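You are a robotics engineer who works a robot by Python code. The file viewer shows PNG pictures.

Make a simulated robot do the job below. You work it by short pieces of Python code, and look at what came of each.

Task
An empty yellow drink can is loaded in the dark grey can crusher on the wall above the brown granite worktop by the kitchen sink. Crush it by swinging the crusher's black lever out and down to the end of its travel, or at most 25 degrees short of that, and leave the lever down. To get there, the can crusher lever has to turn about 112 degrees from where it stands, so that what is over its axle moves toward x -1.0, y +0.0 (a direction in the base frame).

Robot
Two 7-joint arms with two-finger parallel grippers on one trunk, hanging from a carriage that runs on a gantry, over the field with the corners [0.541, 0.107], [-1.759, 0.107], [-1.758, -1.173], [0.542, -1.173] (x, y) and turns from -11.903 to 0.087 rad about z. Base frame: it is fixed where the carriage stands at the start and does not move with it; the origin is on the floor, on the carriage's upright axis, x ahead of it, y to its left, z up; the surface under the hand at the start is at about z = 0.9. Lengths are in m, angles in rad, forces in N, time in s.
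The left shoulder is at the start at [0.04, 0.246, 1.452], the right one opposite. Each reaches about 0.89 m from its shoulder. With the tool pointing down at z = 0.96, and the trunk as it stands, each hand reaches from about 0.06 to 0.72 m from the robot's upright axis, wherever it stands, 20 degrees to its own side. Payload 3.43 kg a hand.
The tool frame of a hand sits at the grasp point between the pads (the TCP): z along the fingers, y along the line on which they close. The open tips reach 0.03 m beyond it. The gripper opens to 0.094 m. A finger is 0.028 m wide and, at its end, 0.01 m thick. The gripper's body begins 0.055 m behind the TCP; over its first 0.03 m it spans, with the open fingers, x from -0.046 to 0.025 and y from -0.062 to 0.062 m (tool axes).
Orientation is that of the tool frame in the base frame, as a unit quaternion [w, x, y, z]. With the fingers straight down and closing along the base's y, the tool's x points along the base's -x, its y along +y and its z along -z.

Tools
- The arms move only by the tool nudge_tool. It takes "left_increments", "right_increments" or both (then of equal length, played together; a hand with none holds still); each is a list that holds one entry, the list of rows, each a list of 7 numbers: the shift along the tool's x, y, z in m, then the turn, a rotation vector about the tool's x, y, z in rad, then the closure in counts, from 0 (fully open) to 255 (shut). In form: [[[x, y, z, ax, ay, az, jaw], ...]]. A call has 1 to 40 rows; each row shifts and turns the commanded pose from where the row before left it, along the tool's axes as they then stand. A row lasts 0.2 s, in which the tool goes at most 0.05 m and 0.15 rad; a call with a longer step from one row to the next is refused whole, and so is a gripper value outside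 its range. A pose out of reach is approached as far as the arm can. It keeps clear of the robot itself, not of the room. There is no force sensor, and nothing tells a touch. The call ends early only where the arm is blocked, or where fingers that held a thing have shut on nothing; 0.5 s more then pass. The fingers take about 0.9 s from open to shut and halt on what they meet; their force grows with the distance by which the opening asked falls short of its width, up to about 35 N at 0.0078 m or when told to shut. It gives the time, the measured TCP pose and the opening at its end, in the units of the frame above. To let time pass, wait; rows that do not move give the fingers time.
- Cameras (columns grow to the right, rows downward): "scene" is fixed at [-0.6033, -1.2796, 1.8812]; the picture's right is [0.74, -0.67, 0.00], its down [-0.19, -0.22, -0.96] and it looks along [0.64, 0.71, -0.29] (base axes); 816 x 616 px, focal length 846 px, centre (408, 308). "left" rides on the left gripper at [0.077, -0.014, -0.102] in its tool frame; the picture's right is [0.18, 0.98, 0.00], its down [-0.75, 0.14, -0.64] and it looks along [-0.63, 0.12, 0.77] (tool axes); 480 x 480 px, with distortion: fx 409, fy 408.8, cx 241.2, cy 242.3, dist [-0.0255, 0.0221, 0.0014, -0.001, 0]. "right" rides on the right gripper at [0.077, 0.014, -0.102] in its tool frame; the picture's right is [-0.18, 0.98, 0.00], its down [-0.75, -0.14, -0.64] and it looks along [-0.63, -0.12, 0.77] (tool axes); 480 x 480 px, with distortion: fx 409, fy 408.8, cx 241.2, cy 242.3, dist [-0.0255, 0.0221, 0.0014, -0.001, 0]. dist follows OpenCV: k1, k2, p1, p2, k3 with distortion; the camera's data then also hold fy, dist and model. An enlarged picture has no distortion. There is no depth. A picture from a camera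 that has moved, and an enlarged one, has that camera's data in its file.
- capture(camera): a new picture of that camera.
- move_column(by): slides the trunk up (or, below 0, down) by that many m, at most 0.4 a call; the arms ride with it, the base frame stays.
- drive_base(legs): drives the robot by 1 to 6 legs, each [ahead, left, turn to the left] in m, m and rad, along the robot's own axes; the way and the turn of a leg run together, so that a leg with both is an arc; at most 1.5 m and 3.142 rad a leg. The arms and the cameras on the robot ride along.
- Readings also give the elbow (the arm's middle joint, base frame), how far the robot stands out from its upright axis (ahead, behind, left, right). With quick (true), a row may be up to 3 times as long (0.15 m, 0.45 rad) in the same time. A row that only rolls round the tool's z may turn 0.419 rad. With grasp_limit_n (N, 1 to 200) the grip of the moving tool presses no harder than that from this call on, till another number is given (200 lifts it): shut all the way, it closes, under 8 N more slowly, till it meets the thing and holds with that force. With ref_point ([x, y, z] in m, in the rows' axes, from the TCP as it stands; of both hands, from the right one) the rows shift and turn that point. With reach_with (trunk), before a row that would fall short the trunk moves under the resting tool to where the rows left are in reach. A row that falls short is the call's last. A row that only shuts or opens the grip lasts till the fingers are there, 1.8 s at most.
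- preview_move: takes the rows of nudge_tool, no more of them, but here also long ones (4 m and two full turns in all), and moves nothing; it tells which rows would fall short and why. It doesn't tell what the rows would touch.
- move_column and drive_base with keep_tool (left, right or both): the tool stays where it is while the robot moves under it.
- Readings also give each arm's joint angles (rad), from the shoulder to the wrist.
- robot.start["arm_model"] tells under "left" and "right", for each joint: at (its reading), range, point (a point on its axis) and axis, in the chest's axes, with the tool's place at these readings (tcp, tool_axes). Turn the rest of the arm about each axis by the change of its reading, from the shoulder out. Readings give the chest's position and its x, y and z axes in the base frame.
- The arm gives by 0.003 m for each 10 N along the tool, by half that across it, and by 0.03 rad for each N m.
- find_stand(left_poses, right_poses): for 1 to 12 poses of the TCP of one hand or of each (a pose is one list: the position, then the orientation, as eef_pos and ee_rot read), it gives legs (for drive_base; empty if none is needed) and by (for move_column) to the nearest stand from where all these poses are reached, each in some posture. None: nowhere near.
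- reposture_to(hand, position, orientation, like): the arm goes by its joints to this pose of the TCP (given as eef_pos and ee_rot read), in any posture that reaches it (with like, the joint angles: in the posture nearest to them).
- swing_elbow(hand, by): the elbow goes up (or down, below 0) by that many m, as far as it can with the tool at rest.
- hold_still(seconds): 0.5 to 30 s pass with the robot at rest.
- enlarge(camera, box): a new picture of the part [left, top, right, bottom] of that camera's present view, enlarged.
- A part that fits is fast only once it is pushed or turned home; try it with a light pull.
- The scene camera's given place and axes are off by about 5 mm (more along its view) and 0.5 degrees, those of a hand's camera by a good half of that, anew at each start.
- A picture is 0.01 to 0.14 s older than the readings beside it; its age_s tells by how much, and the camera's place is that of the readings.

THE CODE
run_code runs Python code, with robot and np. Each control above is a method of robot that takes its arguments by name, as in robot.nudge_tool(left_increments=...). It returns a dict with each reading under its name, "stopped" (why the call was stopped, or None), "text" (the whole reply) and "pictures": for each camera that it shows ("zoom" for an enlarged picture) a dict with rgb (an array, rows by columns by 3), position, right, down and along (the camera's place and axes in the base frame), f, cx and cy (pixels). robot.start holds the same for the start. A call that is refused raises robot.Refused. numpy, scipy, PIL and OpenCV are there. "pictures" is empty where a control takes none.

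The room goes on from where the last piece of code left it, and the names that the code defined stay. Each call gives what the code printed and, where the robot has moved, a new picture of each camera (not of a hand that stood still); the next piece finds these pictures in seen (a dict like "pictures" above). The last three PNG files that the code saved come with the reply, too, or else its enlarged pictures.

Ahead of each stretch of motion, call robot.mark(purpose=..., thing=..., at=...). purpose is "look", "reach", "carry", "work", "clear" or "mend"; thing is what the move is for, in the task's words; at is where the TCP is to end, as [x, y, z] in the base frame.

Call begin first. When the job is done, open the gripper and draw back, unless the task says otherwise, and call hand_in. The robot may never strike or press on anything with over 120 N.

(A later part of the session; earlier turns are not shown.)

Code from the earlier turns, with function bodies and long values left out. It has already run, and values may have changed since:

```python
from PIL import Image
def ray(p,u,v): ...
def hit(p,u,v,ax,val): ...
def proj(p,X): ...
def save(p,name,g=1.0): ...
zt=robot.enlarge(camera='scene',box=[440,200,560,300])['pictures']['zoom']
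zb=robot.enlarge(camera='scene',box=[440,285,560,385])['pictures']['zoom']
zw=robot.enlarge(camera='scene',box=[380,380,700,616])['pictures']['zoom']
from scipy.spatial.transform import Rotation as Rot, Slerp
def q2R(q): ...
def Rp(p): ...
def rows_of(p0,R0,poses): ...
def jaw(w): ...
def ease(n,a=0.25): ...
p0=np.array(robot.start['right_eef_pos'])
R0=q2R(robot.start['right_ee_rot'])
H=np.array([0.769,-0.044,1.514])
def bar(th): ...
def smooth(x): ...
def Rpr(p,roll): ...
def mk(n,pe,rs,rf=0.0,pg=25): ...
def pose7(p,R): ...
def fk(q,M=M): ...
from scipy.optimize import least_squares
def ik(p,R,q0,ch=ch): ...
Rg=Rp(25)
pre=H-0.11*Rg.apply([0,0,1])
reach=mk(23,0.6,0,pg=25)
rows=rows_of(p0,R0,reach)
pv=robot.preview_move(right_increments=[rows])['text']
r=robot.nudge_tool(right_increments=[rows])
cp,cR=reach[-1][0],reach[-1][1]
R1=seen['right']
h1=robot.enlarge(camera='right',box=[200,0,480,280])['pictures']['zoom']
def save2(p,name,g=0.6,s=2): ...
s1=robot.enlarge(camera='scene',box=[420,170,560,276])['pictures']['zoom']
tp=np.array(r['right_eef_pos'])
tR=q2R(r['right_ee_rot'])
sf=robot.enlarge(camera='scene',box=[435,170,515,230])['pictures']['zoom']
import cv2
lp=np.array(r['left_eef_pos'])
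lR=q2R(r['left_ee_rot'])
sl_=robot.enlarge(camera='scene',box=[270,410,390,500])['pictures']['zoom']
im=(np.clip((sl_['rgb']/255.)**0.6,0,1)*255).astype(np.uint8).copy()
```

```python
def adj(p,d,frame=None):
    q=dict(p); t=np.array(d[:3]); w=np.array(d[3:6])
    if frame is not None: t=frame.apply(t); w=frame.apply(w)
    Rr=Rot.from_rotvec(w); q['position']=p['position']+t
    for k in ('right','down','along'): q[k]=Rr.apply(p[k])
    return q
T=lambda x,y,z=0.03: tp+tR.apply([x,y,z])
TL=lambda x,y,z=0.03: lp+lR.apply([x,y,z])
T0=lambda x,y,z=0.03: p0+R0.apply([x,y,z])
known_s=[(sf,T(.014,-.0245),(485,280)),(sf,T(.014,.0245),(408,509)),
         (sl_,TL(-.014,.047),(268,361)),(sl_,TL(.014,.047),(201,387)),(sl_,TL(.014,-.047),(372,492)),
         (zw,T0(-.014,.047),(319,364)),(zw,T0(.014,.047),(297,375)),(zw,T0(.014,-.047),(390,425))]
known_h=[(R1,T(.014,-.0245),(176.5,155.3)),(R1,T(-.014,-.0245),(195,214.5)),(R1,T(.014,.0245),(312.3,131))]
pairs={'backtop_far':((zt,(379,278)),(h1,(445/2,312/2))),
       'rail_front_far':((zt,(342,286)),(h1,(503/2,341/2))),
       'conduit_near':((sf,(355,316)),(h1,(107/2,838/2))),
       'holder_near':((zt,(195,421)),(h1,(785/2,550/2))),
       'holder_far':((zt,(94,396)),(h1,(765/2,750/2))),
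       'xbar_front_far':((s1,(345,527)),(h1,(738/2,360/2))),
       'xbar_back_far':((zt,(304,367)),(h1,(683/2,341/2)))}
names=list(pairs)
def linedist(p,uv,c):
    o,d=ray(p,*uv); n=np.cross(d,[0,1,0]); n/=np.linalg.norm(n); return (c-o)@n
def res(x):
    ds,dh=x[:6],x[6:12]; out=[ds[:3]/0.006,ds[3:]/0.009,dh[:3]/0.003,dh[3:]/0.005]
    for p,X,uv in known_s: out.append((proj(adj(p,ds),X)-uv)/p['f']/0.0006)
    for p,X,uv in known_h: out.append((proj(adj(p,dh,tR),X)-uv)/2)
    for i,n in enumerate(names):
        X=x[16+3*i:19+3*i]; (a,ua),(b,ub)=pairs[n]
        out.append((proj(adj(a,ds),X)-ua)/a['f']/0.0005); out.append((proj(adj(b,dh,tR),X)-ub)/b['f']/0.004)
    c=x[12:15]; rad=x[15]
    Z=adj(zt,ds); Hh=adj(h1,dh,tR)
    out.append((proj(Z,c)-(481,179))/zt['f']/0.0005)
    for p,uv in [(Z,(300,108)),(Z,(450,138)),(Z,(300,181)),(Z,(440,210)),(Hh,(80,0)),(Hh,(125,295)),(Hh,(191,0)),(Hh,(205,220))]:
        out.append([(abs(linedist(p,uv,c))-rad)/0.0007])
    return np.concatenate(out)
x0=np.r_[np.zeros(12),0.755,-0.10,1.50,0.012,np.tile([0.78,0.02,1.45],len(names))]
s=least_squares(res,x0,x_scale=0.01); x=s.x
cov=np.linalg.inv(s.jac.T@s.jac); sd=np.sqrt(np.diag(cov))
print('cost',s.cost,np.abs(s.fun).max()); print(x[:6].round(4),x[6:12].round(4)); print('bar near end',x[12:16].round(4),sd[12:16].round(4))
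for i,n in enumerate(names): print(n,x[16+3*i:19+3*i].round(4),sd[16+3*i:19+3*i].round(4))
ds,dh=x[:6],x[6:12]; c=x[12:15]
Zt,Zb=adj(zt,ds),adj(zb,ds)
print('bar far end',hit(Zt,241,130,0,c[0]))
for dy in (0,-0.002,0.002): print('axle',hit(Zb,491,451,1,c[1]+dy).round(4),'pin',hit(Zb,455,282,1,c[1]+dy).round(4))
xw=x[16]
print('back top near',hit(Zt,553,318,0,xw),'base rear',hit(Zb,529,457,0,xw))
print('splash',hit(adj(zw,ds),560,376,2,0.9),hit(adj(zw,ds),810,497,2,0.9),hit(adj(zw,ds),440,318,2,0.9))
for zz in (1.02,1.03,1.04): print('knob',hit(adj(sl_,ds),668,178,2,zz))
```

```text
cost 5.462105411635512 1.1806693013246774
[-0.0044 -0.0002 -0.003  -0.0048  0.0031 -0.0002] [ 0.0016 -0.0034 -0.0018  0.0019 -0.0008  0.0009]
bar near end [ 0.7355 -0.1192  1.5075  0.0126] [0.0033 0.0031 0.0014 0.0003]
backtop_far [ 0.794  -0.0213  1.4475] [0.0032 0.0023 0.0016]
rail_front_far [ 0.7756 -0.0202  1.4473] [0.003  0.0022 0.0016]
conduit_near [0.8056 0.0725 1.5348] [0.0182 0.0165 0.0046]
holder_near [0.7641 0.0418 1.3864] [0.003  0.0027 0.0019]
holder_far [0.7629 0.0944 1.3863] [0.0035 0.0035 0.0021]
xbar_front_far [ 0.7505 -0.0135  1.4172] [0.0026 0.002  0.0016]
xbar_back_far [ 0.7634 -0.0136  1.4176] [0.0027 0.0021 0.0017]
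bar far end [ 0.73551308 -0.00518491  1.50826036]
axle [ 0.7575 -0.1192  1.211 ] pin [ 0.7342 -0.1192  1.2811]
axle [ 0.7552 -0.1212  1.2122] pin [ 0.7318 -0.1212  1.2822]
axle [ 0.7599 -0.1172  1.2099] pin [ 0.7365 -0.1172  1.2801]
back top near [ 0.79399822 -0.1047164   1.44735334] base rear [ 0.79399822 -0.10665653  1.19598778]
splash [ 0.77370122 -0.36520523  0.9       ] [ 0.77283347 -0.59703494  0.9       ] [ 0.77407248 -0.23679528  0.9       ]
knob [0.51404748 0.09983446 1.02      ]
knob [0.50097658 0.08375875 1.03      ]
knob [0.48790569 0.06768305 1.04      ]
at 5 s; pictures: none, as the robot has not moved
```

```python
H=np.array([0.7355,-0.0625,1.5078]); AX=np.array([0.756,-0.0625,1.212])
PG,PE=30,20
zg=Rp(PG).apply([0,0,1]); ctrl=H-0.055*zg
app=[((1-s)**2*cp+2*s*(1-s)*ctrl+s*s*H,Rp(25+(PG-25)*min(1,s/0.6)),jaw(0.048)) for s in ease(6,0.35)]
sw=[(bar(t),Rp(PG+(PE-PG)*min(1,t/60)),255) for t in np.linspace(4,116,29)]
pv=robot.preview_move(right_increments=[rows_of(cp,cR,app+sw)])['text']; print(pv)
for p,R,j in app: print(R.inv().apply(H-p).round(4))
assert 'every row' in pv
robot.mark(purpose='reach',thing="can crusher's black lever",at=[float(v) for v in H])
r=robot.nudge_tool(right_increments=[rows_of(cp,cR,app)]); print(r['text'])
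cp,cR=app[-1][:2]
s2=robot.enlarge(camera='scene',box=[420,170,560,276])['pictures']['zoom']; save(s2,'s2.png',0.6)
```

```text
every row is in reach
[0.0163 0.0173 0.079 ]
[0.0106 0.0107 0.0677]
[0.0046 0.0038 0.0484]
[0.0011 0.0007 0.0253]
[0.0001 0.     0.0066]
[0. 0. 0.]
t: 6.6
left_eef_pos: [0.3757, 0.1123, 1.0018]
left_ee_rot: [0.0, 0.0, 1.0, -0.001]
left_opening: 0.094
left_joint angles: [-0.021, 0.112, -0.501, 1.941, 0.291, -1.881, 0.227]
left_elbow: [0.059, 0.2685, 1.112]
right_eef_pos: [0.7366, -0.0629, 1.508]
right_ee_rot: [-0.356, 0.613, -0.611, 0.353]
right_opening: 0.049
right_joint angles: [1.201, -0.035, -0.386, 1.353, -0.387, -1.497, -0.798]
right_elbow: [0.3635, -0.2224, 1.3581]
right joints allow a turn about the tool's z of: [5.411, -4.363]
trunk travel left (down, up): [-0.605, 0.176]
robot x, y, heading: [-0.0012, 0.0007, 0.001]
stands out: [0.779, 0.094, 0.338, 0.307]
chest position: [-0.0006, -0.0001, 1.4517]
chest axes: [[1.0, 0.0, 0.0], [0.0, 1.0, 0.0], [0.0, 0.0, 1.0]]
at 7 s; pictures: scene, right, s2.png
```

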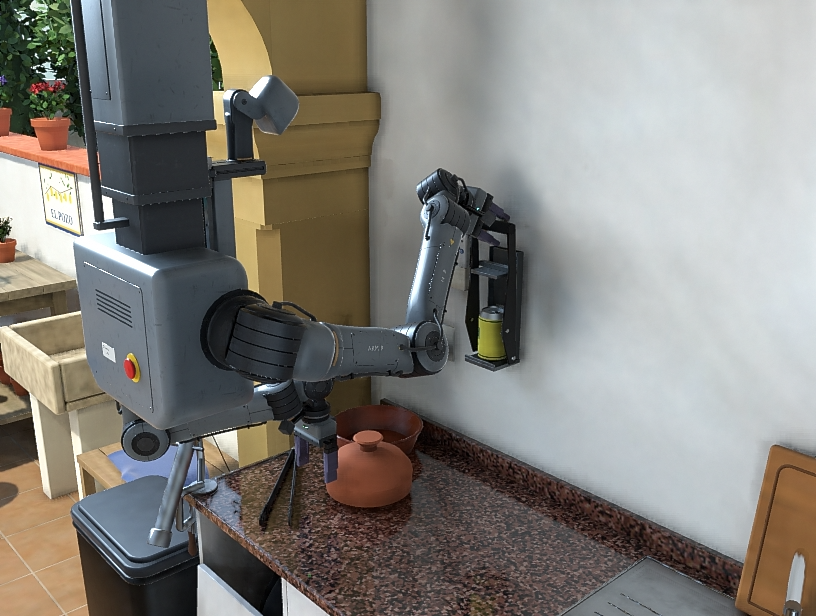

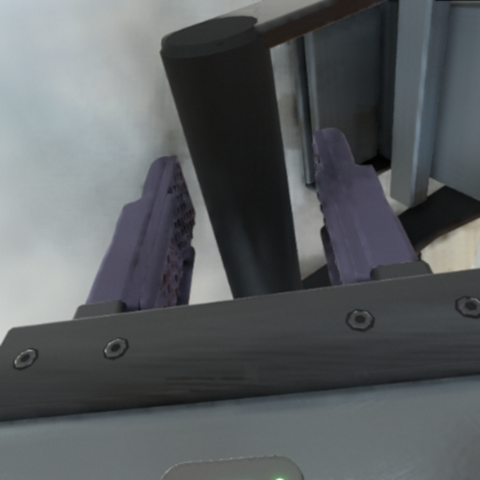

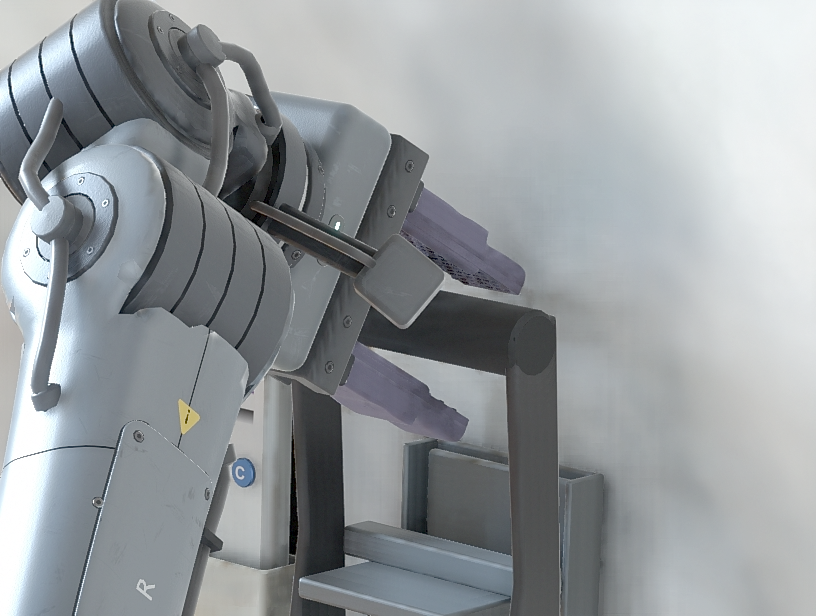

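```python
R2=seen['right']; tp2=np.array(r['right_eef_pos']); tR2=q2R(r['right_ee_rot'])
A2=adj(R2,dh,tR2)
print('near end pred',proj(A2,H+[0,-0.057,0]),'seen ~ (210,31)')
for uv in [(167,75),(232,295),(273,70),(299,280)]: print(uv,linedist(A2,uv,H))
def res2(x):
    A=adj(R2,x[6:12],tR2); c=x[12:15]
    e=[(abs(linedist(A,uv,c))-x[15])/0.0006 for uv in [(167,75),(232,295),(273,70),(299,280)]]
    e+=list((proj(A,c)-(210,31))/2.5)
    e+=list((proj(A,x[16+15:19+15])-(415,207))/2); e+=list((proj(A,x[16+18:19+18])-(391,197))/2)
    return np.r_[res(x),e]
s=least_squares(res2,x,x_scale=0.01); x2=s.x
sd=np.sqrt(np.diag(np.linalg.inv(s.jac.T@s.jac)))
print(s.cost,x2[12:19].round(4),sd[12:19].round(4),x2[:12].round(4))
print('axle',hit(adj(zb,x2[:6]),491,451,1,x2[13]-0.0015))
```

```text
near end pred [213.1978447   37.58535301] seen ~ (210,31)
(167, 75) -0.012737349316232337
(232, 295) -0.012871293320898642
(273, 70) 0.012629660589952085
(299, 280) 0.011841250297674032
8.85643839422062 [ 0.7346 -0.121   1.5082  0.0125  0.7945 -0.0213  1.4474] [0.002  0.0011 0.0009 0.0002 0.0031 0.0022 0.0016] [-0.005   0.0002 -0.0015 -0.0051  0.0037 -0.0008  0.0013 -0.003  -0.002
  0.0042  0.0006  0.0008]
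axle [ 0.75418938 -0.1224887   1.21275759]
at 7 s; pictures: none, as the robot has not moved
```

```python
AX=np.array([0.755,-0.0625,1.2125])
def pit(t): return PG+(PE-PG)*min(1,t/60)
def report(r):
    p=np.array(r['right_eef_pos']); R=q2R(r['right_ee_rot']); d=p-AX; d0=H-AX
    print('stopped',r['stopped'],'angle',np.degrees(np.arctan2(-d[0],d[2])-np.arctan2(-d0[0],d0[2])).round(1),'radius',np.hypot(d[0],d[2]).round(4),np.hypot(d0[0],d0[2]).round(4),
          'err',(p-cp).round(4),'rot err',(R*cR.inv()).as_rotvec().round(3),'open',r['right_opening'],r['right_joint angles'],r['right_elbow'])
r=robot.nudge_tool(right_increments=[[[0,0,0,0,0,0,255]]]); report(r)
assert 0.018<r['right_opening']<0.03
sw=[(bar(t),Rp(pit(t)),255) for t in 62*ease(15,0.2)]
robot.mark(purpose='work',thing="can crusher's black lever",at=[float(v) for v in sw[-1][0]])
r=robot.nudge_tool(right_increments=[rows_of(cp,cR,sw)]); cp,cR=sw[-1][:2]; report(r); print(r['text'])
s3=robot.enlarge(camera='scene',box=[330,220,550,390])['pictures']['zoom']; save(s3,'s3.png',0.6)
```

```text
stopped None angle -0.0 radius 0.2966 0.2959 err [ 0.     -0.0012  0.0007] rot err [-0.    -0.     0.003] open 0.0302 [1.199, -0.035, -0.386, 1.353, -0.389, -1.499, -0.798] [0.3631, -0.2219, 1.3547]
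Traceback (most recent call last):
  File "code15", line 9, in <module>
    assert 0.018<r['right_opening']<0.03
           ^^^^^^^^^^^^^^^^^^^^^^^^^^^^^
AssertionError
at 7 s; pictures: scene, right
```

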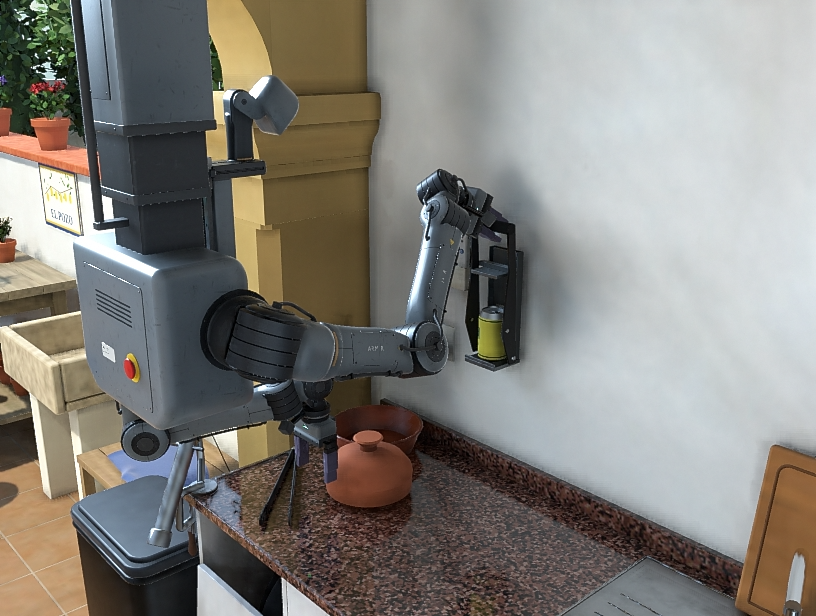

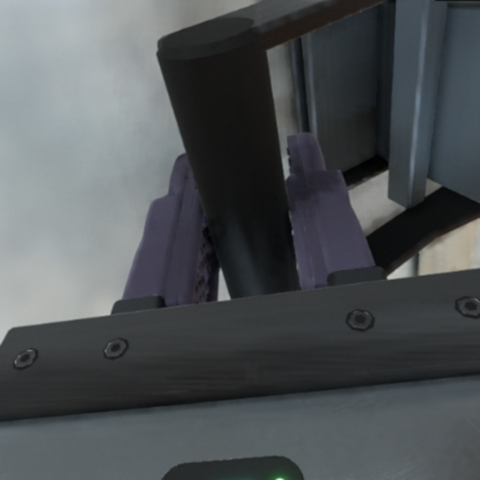

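```python
e=robot.enlarge(camera='right',box=[140,110,360,330]); h2=e['pictures']['zoom']; save2(h2,'h2.png',0.5)
s2=robot.enlarge(camera='scene',box=[450,195,530,255])['pictures']['zoom']; save(s2,'s2.png',0.6)
print(e['text'])
```

```text
2.17 times; it has an f, cx and cy of its own
at 7 s; pictures: h2.png, s2.png
```

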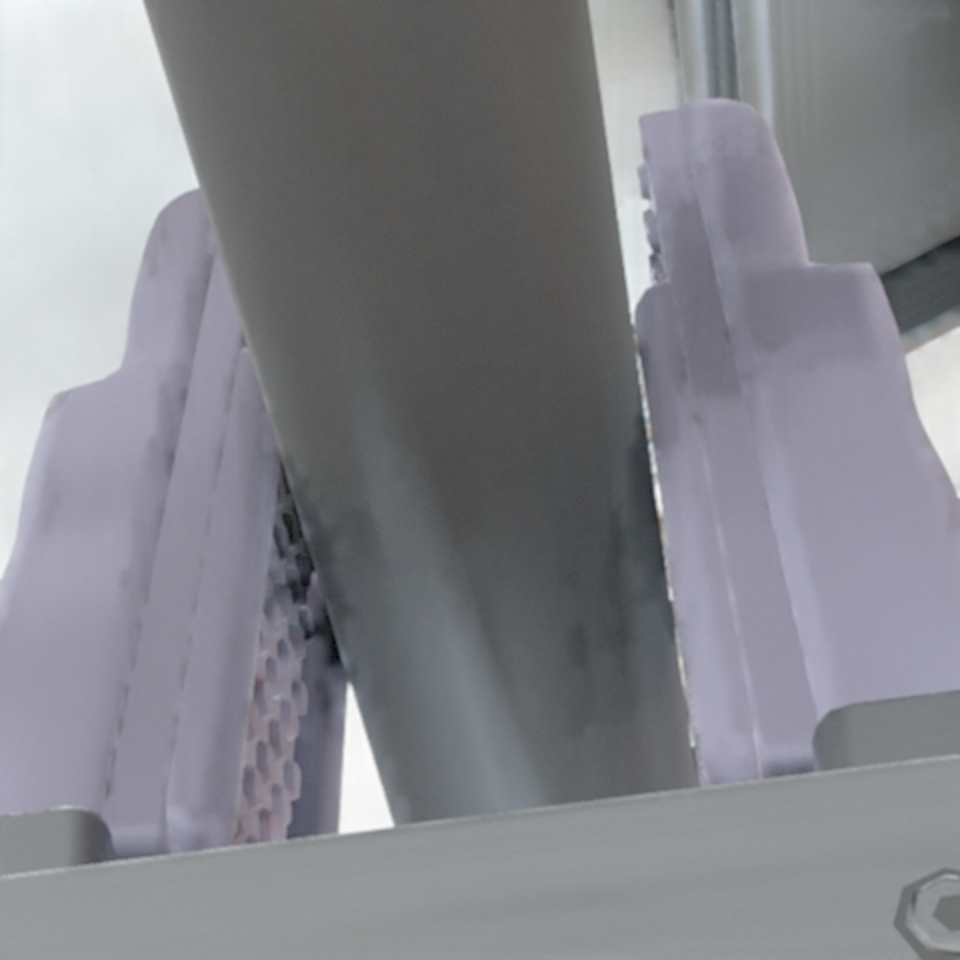

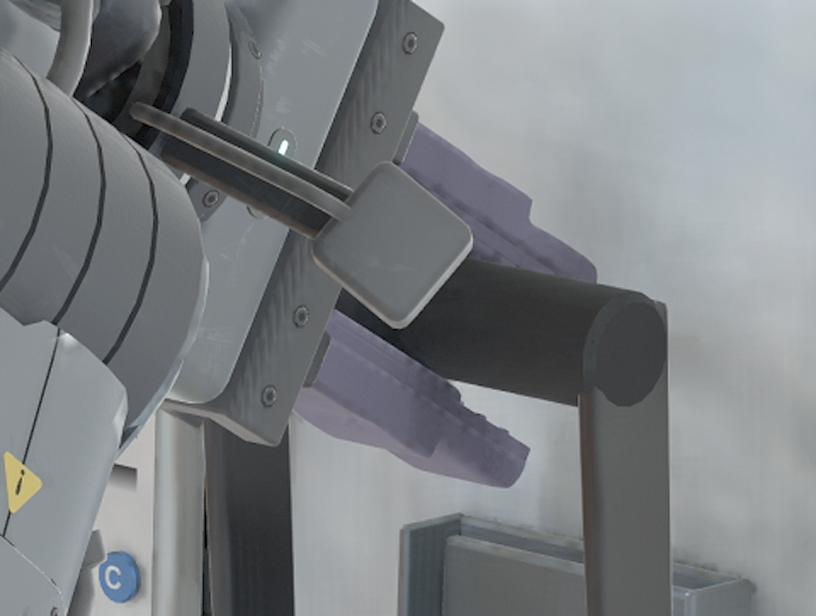

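```python
sw=[(bar(t),Rp(pit(t)),255) for t in 62*ease(15,0.2)]
robot.mark(purpose='work',thing="can crusher's black lever",at=[float(v) for v in sw[-1][0]])
r=robot.nudge_tool(right_increments=[rows_of(cp,cR,sw)]); cp,cR=sw[-1][:2]; report(r); print(r['text'])
s3=robot.enlarge(camera='scene',box=[330,220,550,390])['pictures']['zoom']; save(s3,'s3.png',0.6)
```

```text
stopped None angle 61.5 radius 0.2974 0.2959 err [-0.0003 -0.0003  0.0028] rot err [ 0.    -0.017  0.002] open 0.0301 [0.829, 0.504, -0.972, 2.349, -0.52, -1.733, -0.003] [0.2786, -0.3855, 1.2561]
t: 10.8
left_eef_pos: [0.3758, 0.1125, 1.0018]
left_ee_rot: [0.0, 0.0, 1.0, -0.001]
left_opening: 0.094
left_joint angles: [-0.021, 0.112, -0.501, 1.941, 0.291, -1.88, 0.227]
left_elbow: [0.059, 0.2685, 1.112]
right_eef_pos: [0.4848, -0.0628, 1.3367]
right_ee_rot: [-0.411, 0.576, -0.575, 0.41]
right_opening: 0.0301
right_joint angles: [0.829, 0.504, -0.972, 2.349, -0.52, -1.733, -0.003]
right_elbow: [0.2786, -0.3855, 1.2561]
right joints allow a turn about the tool's z of: [3.316, -3.142]
trunk travel left (down, up): [-0.605, 0.176]
robot x, y, heading: [-0.0012, 0.0007, 0.001]
stands out: [0.522, 0.094, 0.338, 0.465]
chest position: [-0.0005, 0.0001, 1.4517]
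chest axes: [[1.0, 0.0, 0.0001], [0.0, 1.0, 0.0002], [-0.0001, -0.0002, 1.0]]
at 11 s; pictures: scene, right, s3.png
```

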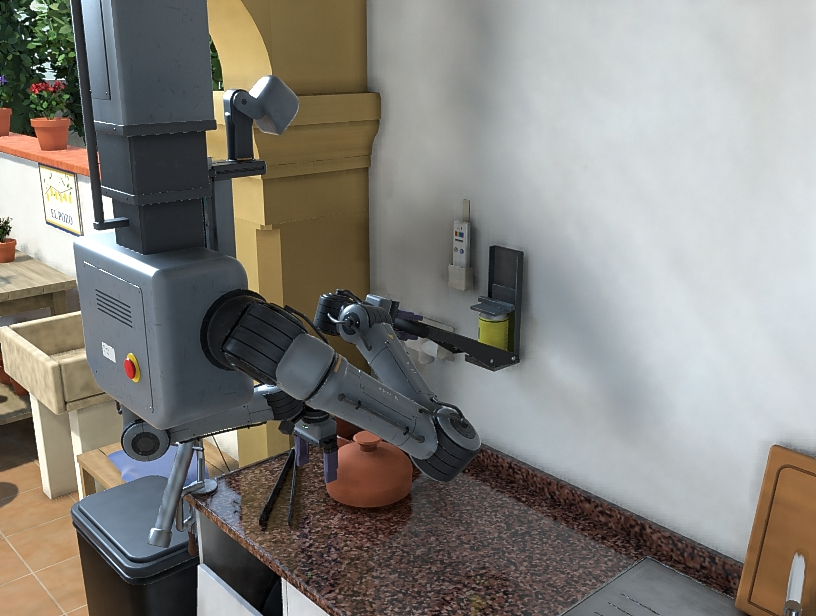

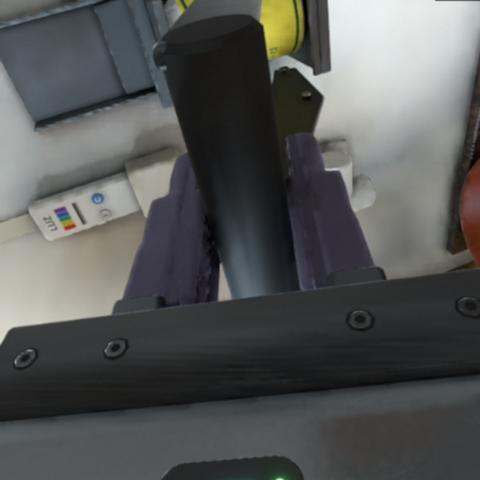

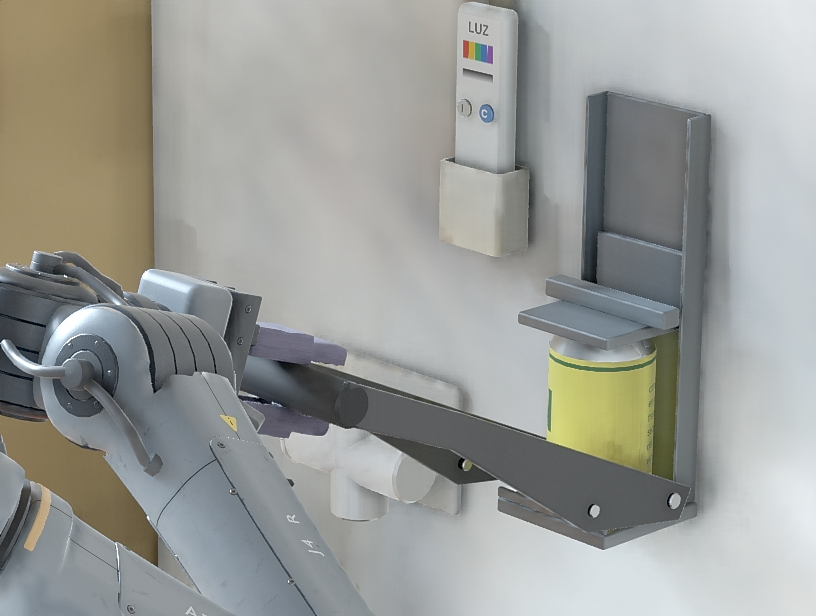

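```python
sw=[(bar(t),Rp(pit(t)),255) for t in 62+(111.5-62)*ease(15,0.25)]
rows=rows_of(cp,cR,sw)
pv=robot.preview_move(right_increments=[rows])['text']; print(pv); assert 'every row' in pv
robot.mark(purpose='work',thing="can crusher's black lever",at=[float(v) for v in sw[-1][0]])
r=robot.nudge_tool(right_increments=[rows]); cp,cR=sw[-1][:2]; report(r); print(r['text'])
s4=robot.enlarge(camera='scene',box=[300,310,560,510])['pictures']['zoom']; save(s4,'s4.png',0.6)
```

```text
every row is in reach
stopped None angle 110.6 radius 0.292 0.2959 err [ 0.0016 -0.001   0.0059] rot err [ 0.002 -0.015 -0.002] open 0.0298 [1.374, 0.288, -2.131, 1.915, -0.904, -1.613, 1.44] [0.3611, -0.3151, 1.3717]
t: 14.1
left_eef_pos: [0.3756, 0.1126, 1.0003]
left_ee_rot: [0.0, 0.0, 1.0, -0.001]
left_opening: 0.094
left_joint angles: [-0.021, 0.112, -0.501, 1.941, 0.291, -1.88, 0.227]
left_elbow: [0.059, 0.2685, 1.112]
right_eef_pos: [0.489, -0.0635, 1.092]
right_ee_rot: [0.41, -0.575, 0.577, -0.41]
right_opening: 0.0298
right_joint angles: [1.374, 0.288, -2.131, 1.915, -0.904, -1.613, 1.44]
right_elbow: [0.3611, -0.3151, 1.3717]
right joints allow a turn about the tool's z of: [2.618, -4.712]
trunk travel left (down, up): [-0.605, 0.176]
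robot x, y, heading: [-0.0012, 0.0007, 0.001]
stands out: [0.525, 0.094, 0.337, 0.389]
chest position: [-0.0002, -0.0003, 1.4518]
chest axes: [[1.0, 0.0, 0.0005], [0.0, 1.0, -0.0002], [-0.0005, 0.0002, 1.0]]
at 14 s; pictures: scene, right, s4.png
```

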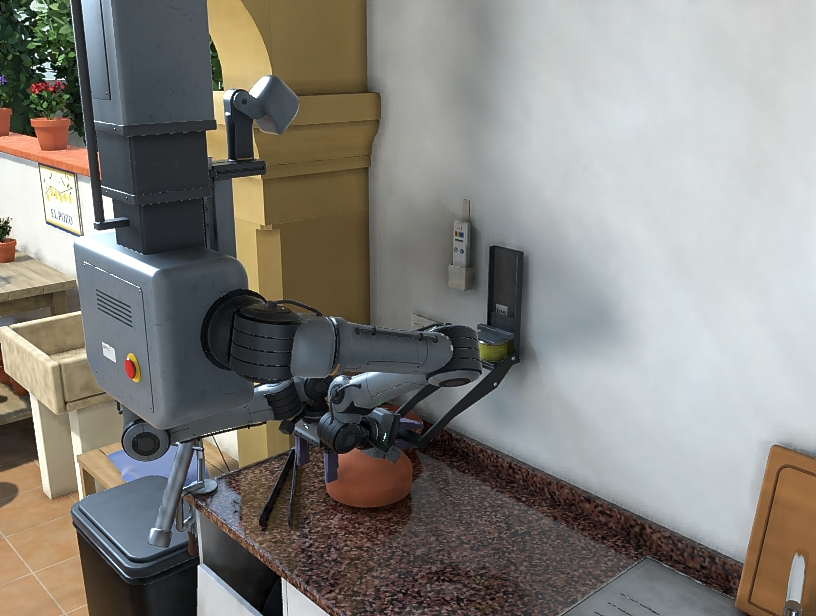

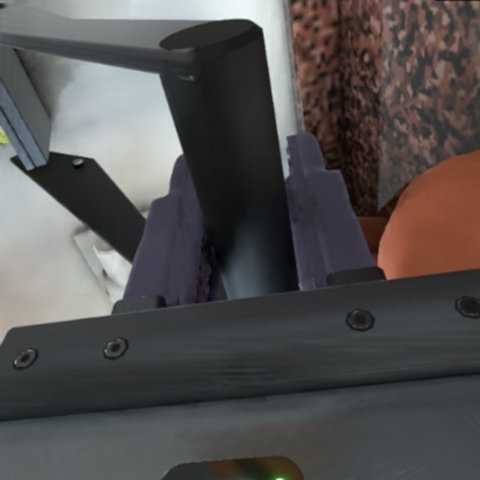

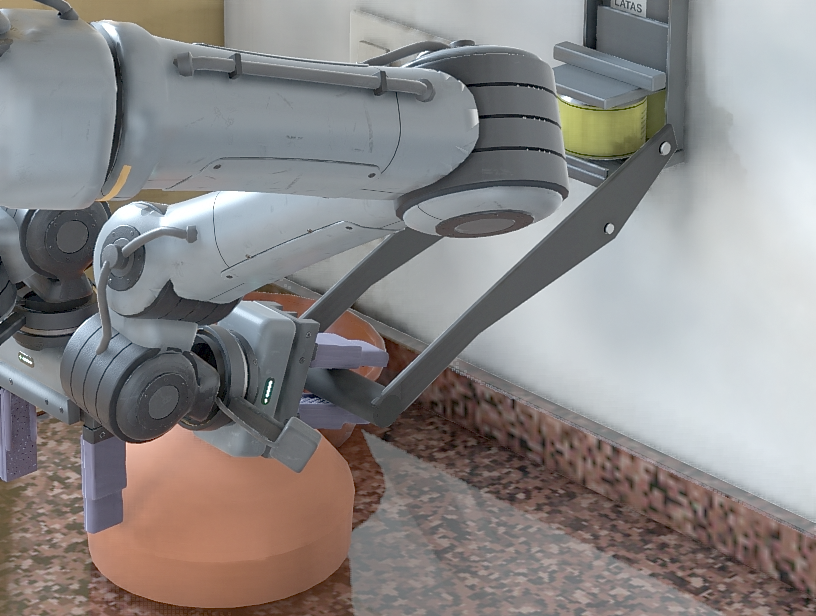

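```python
zg=cR.apply([0,0,1]); c1=cp-0.075*zg+[0,0,0.004]; end=cp-0.10*zg+[0,-0.06,0.04]
back=[((1-s)**2*cp+2*s*(1-s)*c1+s*s*end,cR,0) for s in ease(7,0.35)]
rows=[[0,0,0,0,0,0,int(jaw(0.06))]]+rows_of(cp,cR,back)
pv=robot.preview_move(right_increments=[rows])['text']; print(pv,end); assert 'every row' in pv
for p,R,j in back: print(R.inv().apply(bar(111)-p).round(4))
robot.mark(purpose='clear',thing="can crusher's black lever",at=[float(v) for v in end])
r=robot.nudge_tool(right_increments=[rows]); cp,cR=back[-1][:2]; print(r['stopped'],r['text'])
s5=robot.enlarge(camera='scene',box=[300,310,560,510])['pictures']['zoom']; save(s5,'s5.png',0.6)
Z=adj(s5,x2[:6])
for t in (87,100,108,110,112): print(t,proj(Z,bar(t)+[0,-0.058,0]).round(1))
```

```text
every row is in reach [ 0.3934252  -0.1225      1.16033106]
[-0.0001 -0.0014  0.0048]
[-0.0019  0.0004  0.0239]
[-0.0092  0.0057  0.0521]
[-0.0222  0.0139  0.0766]
[-0.0407  0.0248  0.0975]
[-0.0548  0.0328  0.1085]
[-0.06    0.0358  0.1119]
None t: 16.6
left_eef_pos: [0.3759, 0.1119, 1.0002]
left_ee_rot: [0.0, 0.0, 1.0, -0.001]
left_opening: 0.094
left_joint angles: [-0.021, 0.112, -0.501, 1.941, 0.291, -1.881, 0.227]
left_elbow: [0.059, 0.2685, 1.112]
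right_eef_pos: [0.3946, -0.1221, 1.1629]
right_ee_rot: [-0.406, 0.579, -0.578, 0.406]
right_opening: 0.0941
right_joint angles: [1.21, 0.66, -1.906, 2.388, -0.871, -1.859, 1.119]
right_elbow: [0.3011, -0.4275, 1.3418]
right joints allow a turn about the tool's z of: [1.92, -0.698]
trunk travel left (down, up): [-0.605, 0.176]
robot x, y, heading: [-0.0012, 0.0007, 0.001]
stands out: [0.442, 0.094, 0.338, 0.505]
chest position: [-0.0006, -0.0001, 1.4517]
chest axes: [[1.0, 0.0, 0.0], [0.0, 1.0, 0.0], [0.0, 0.0, 1.0]]
87 [363.2 260.3]
100 [372.3 349.6]
108 [385.8 397.9]
110 [390.1 409. ]
112 [394.6 419.7]
at 17 s; pictures: scene, right, s5.png
```

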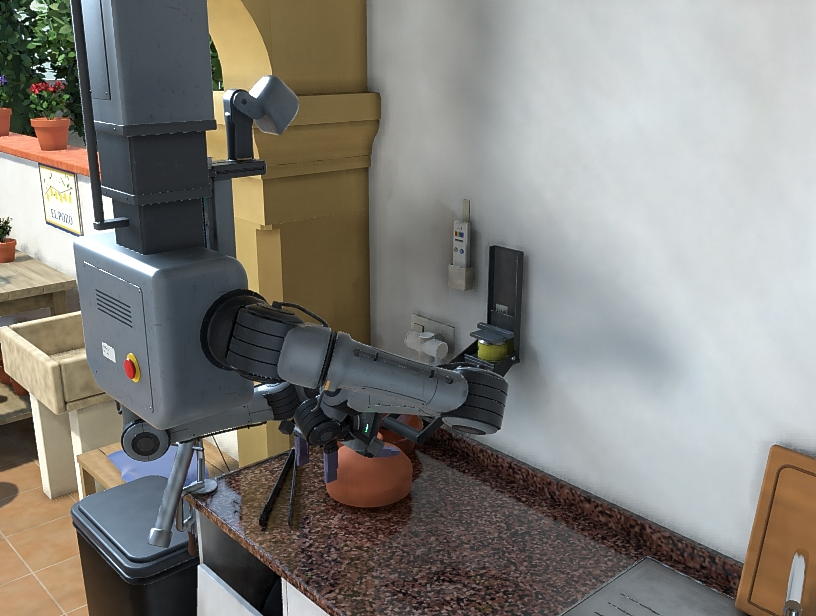

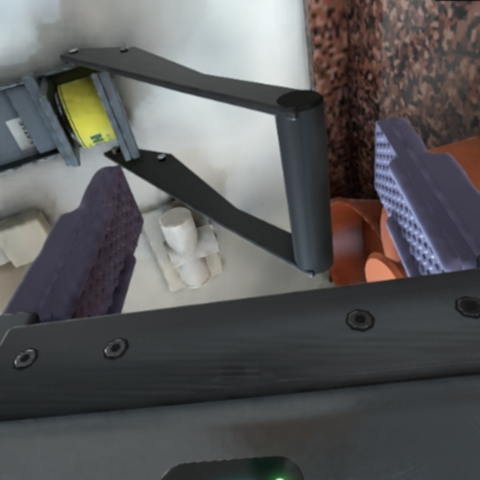

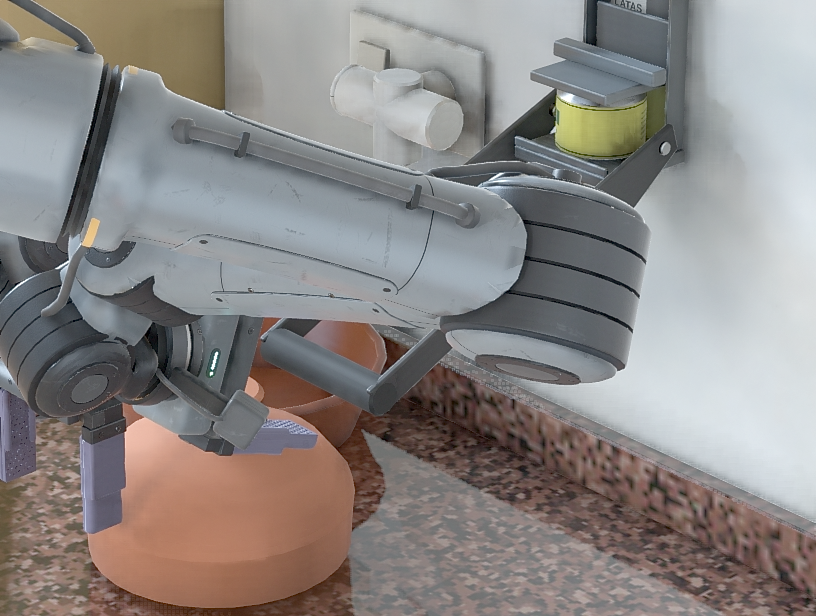

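```python
r=robot.hold_still(seconds=2.0)
s6=robot.enlarge(camera='scene',box=[300,310,560,510])['pictures']['zoom']; save(s6,'s6.png',0.6)
a=cv2.cvtColor(s5['rgb'],cv2.COLOR_RGB2GRAY); b=cv2.cvtColor(s6['rgb'],cv2.COLOR_RGB2GRAY)
m=cv2.matchTemplate(b[300:440,240:420],a[320:420,260:400],cv2.TM_CCOEFF_NORMED); print(r['t'],cv2.minMaxLoc(m))
A=adj(seen['right'],x2[6:12],q2R(r['right_ee_rot'])); X=hit(A,299,99,1,-0.121); d=X-AX; d0=H-AX
print(X,np.degrees(np.arctan2(-d[0],d[2])-np.arctan2(-d0[0],d0[2])))
```

```text
18.6 (0.013197459280490875, 0.9755278825759888, (0, 40), (20, 20))
[ 0.48009926 -0.121       1.10289149] 107.96015788891012
at 19 s; pictures: scene, s6.png
```

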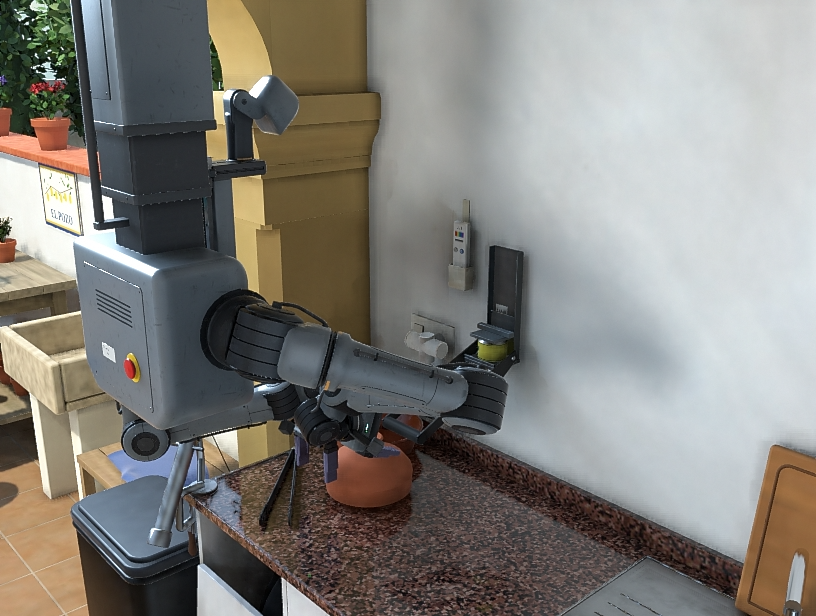

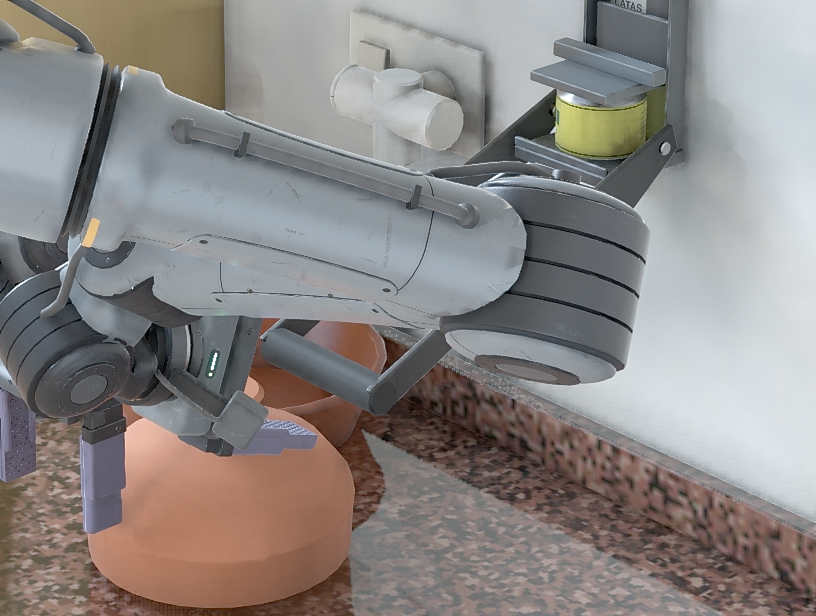

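Request:
hand_in()

```text
Handed in.
```

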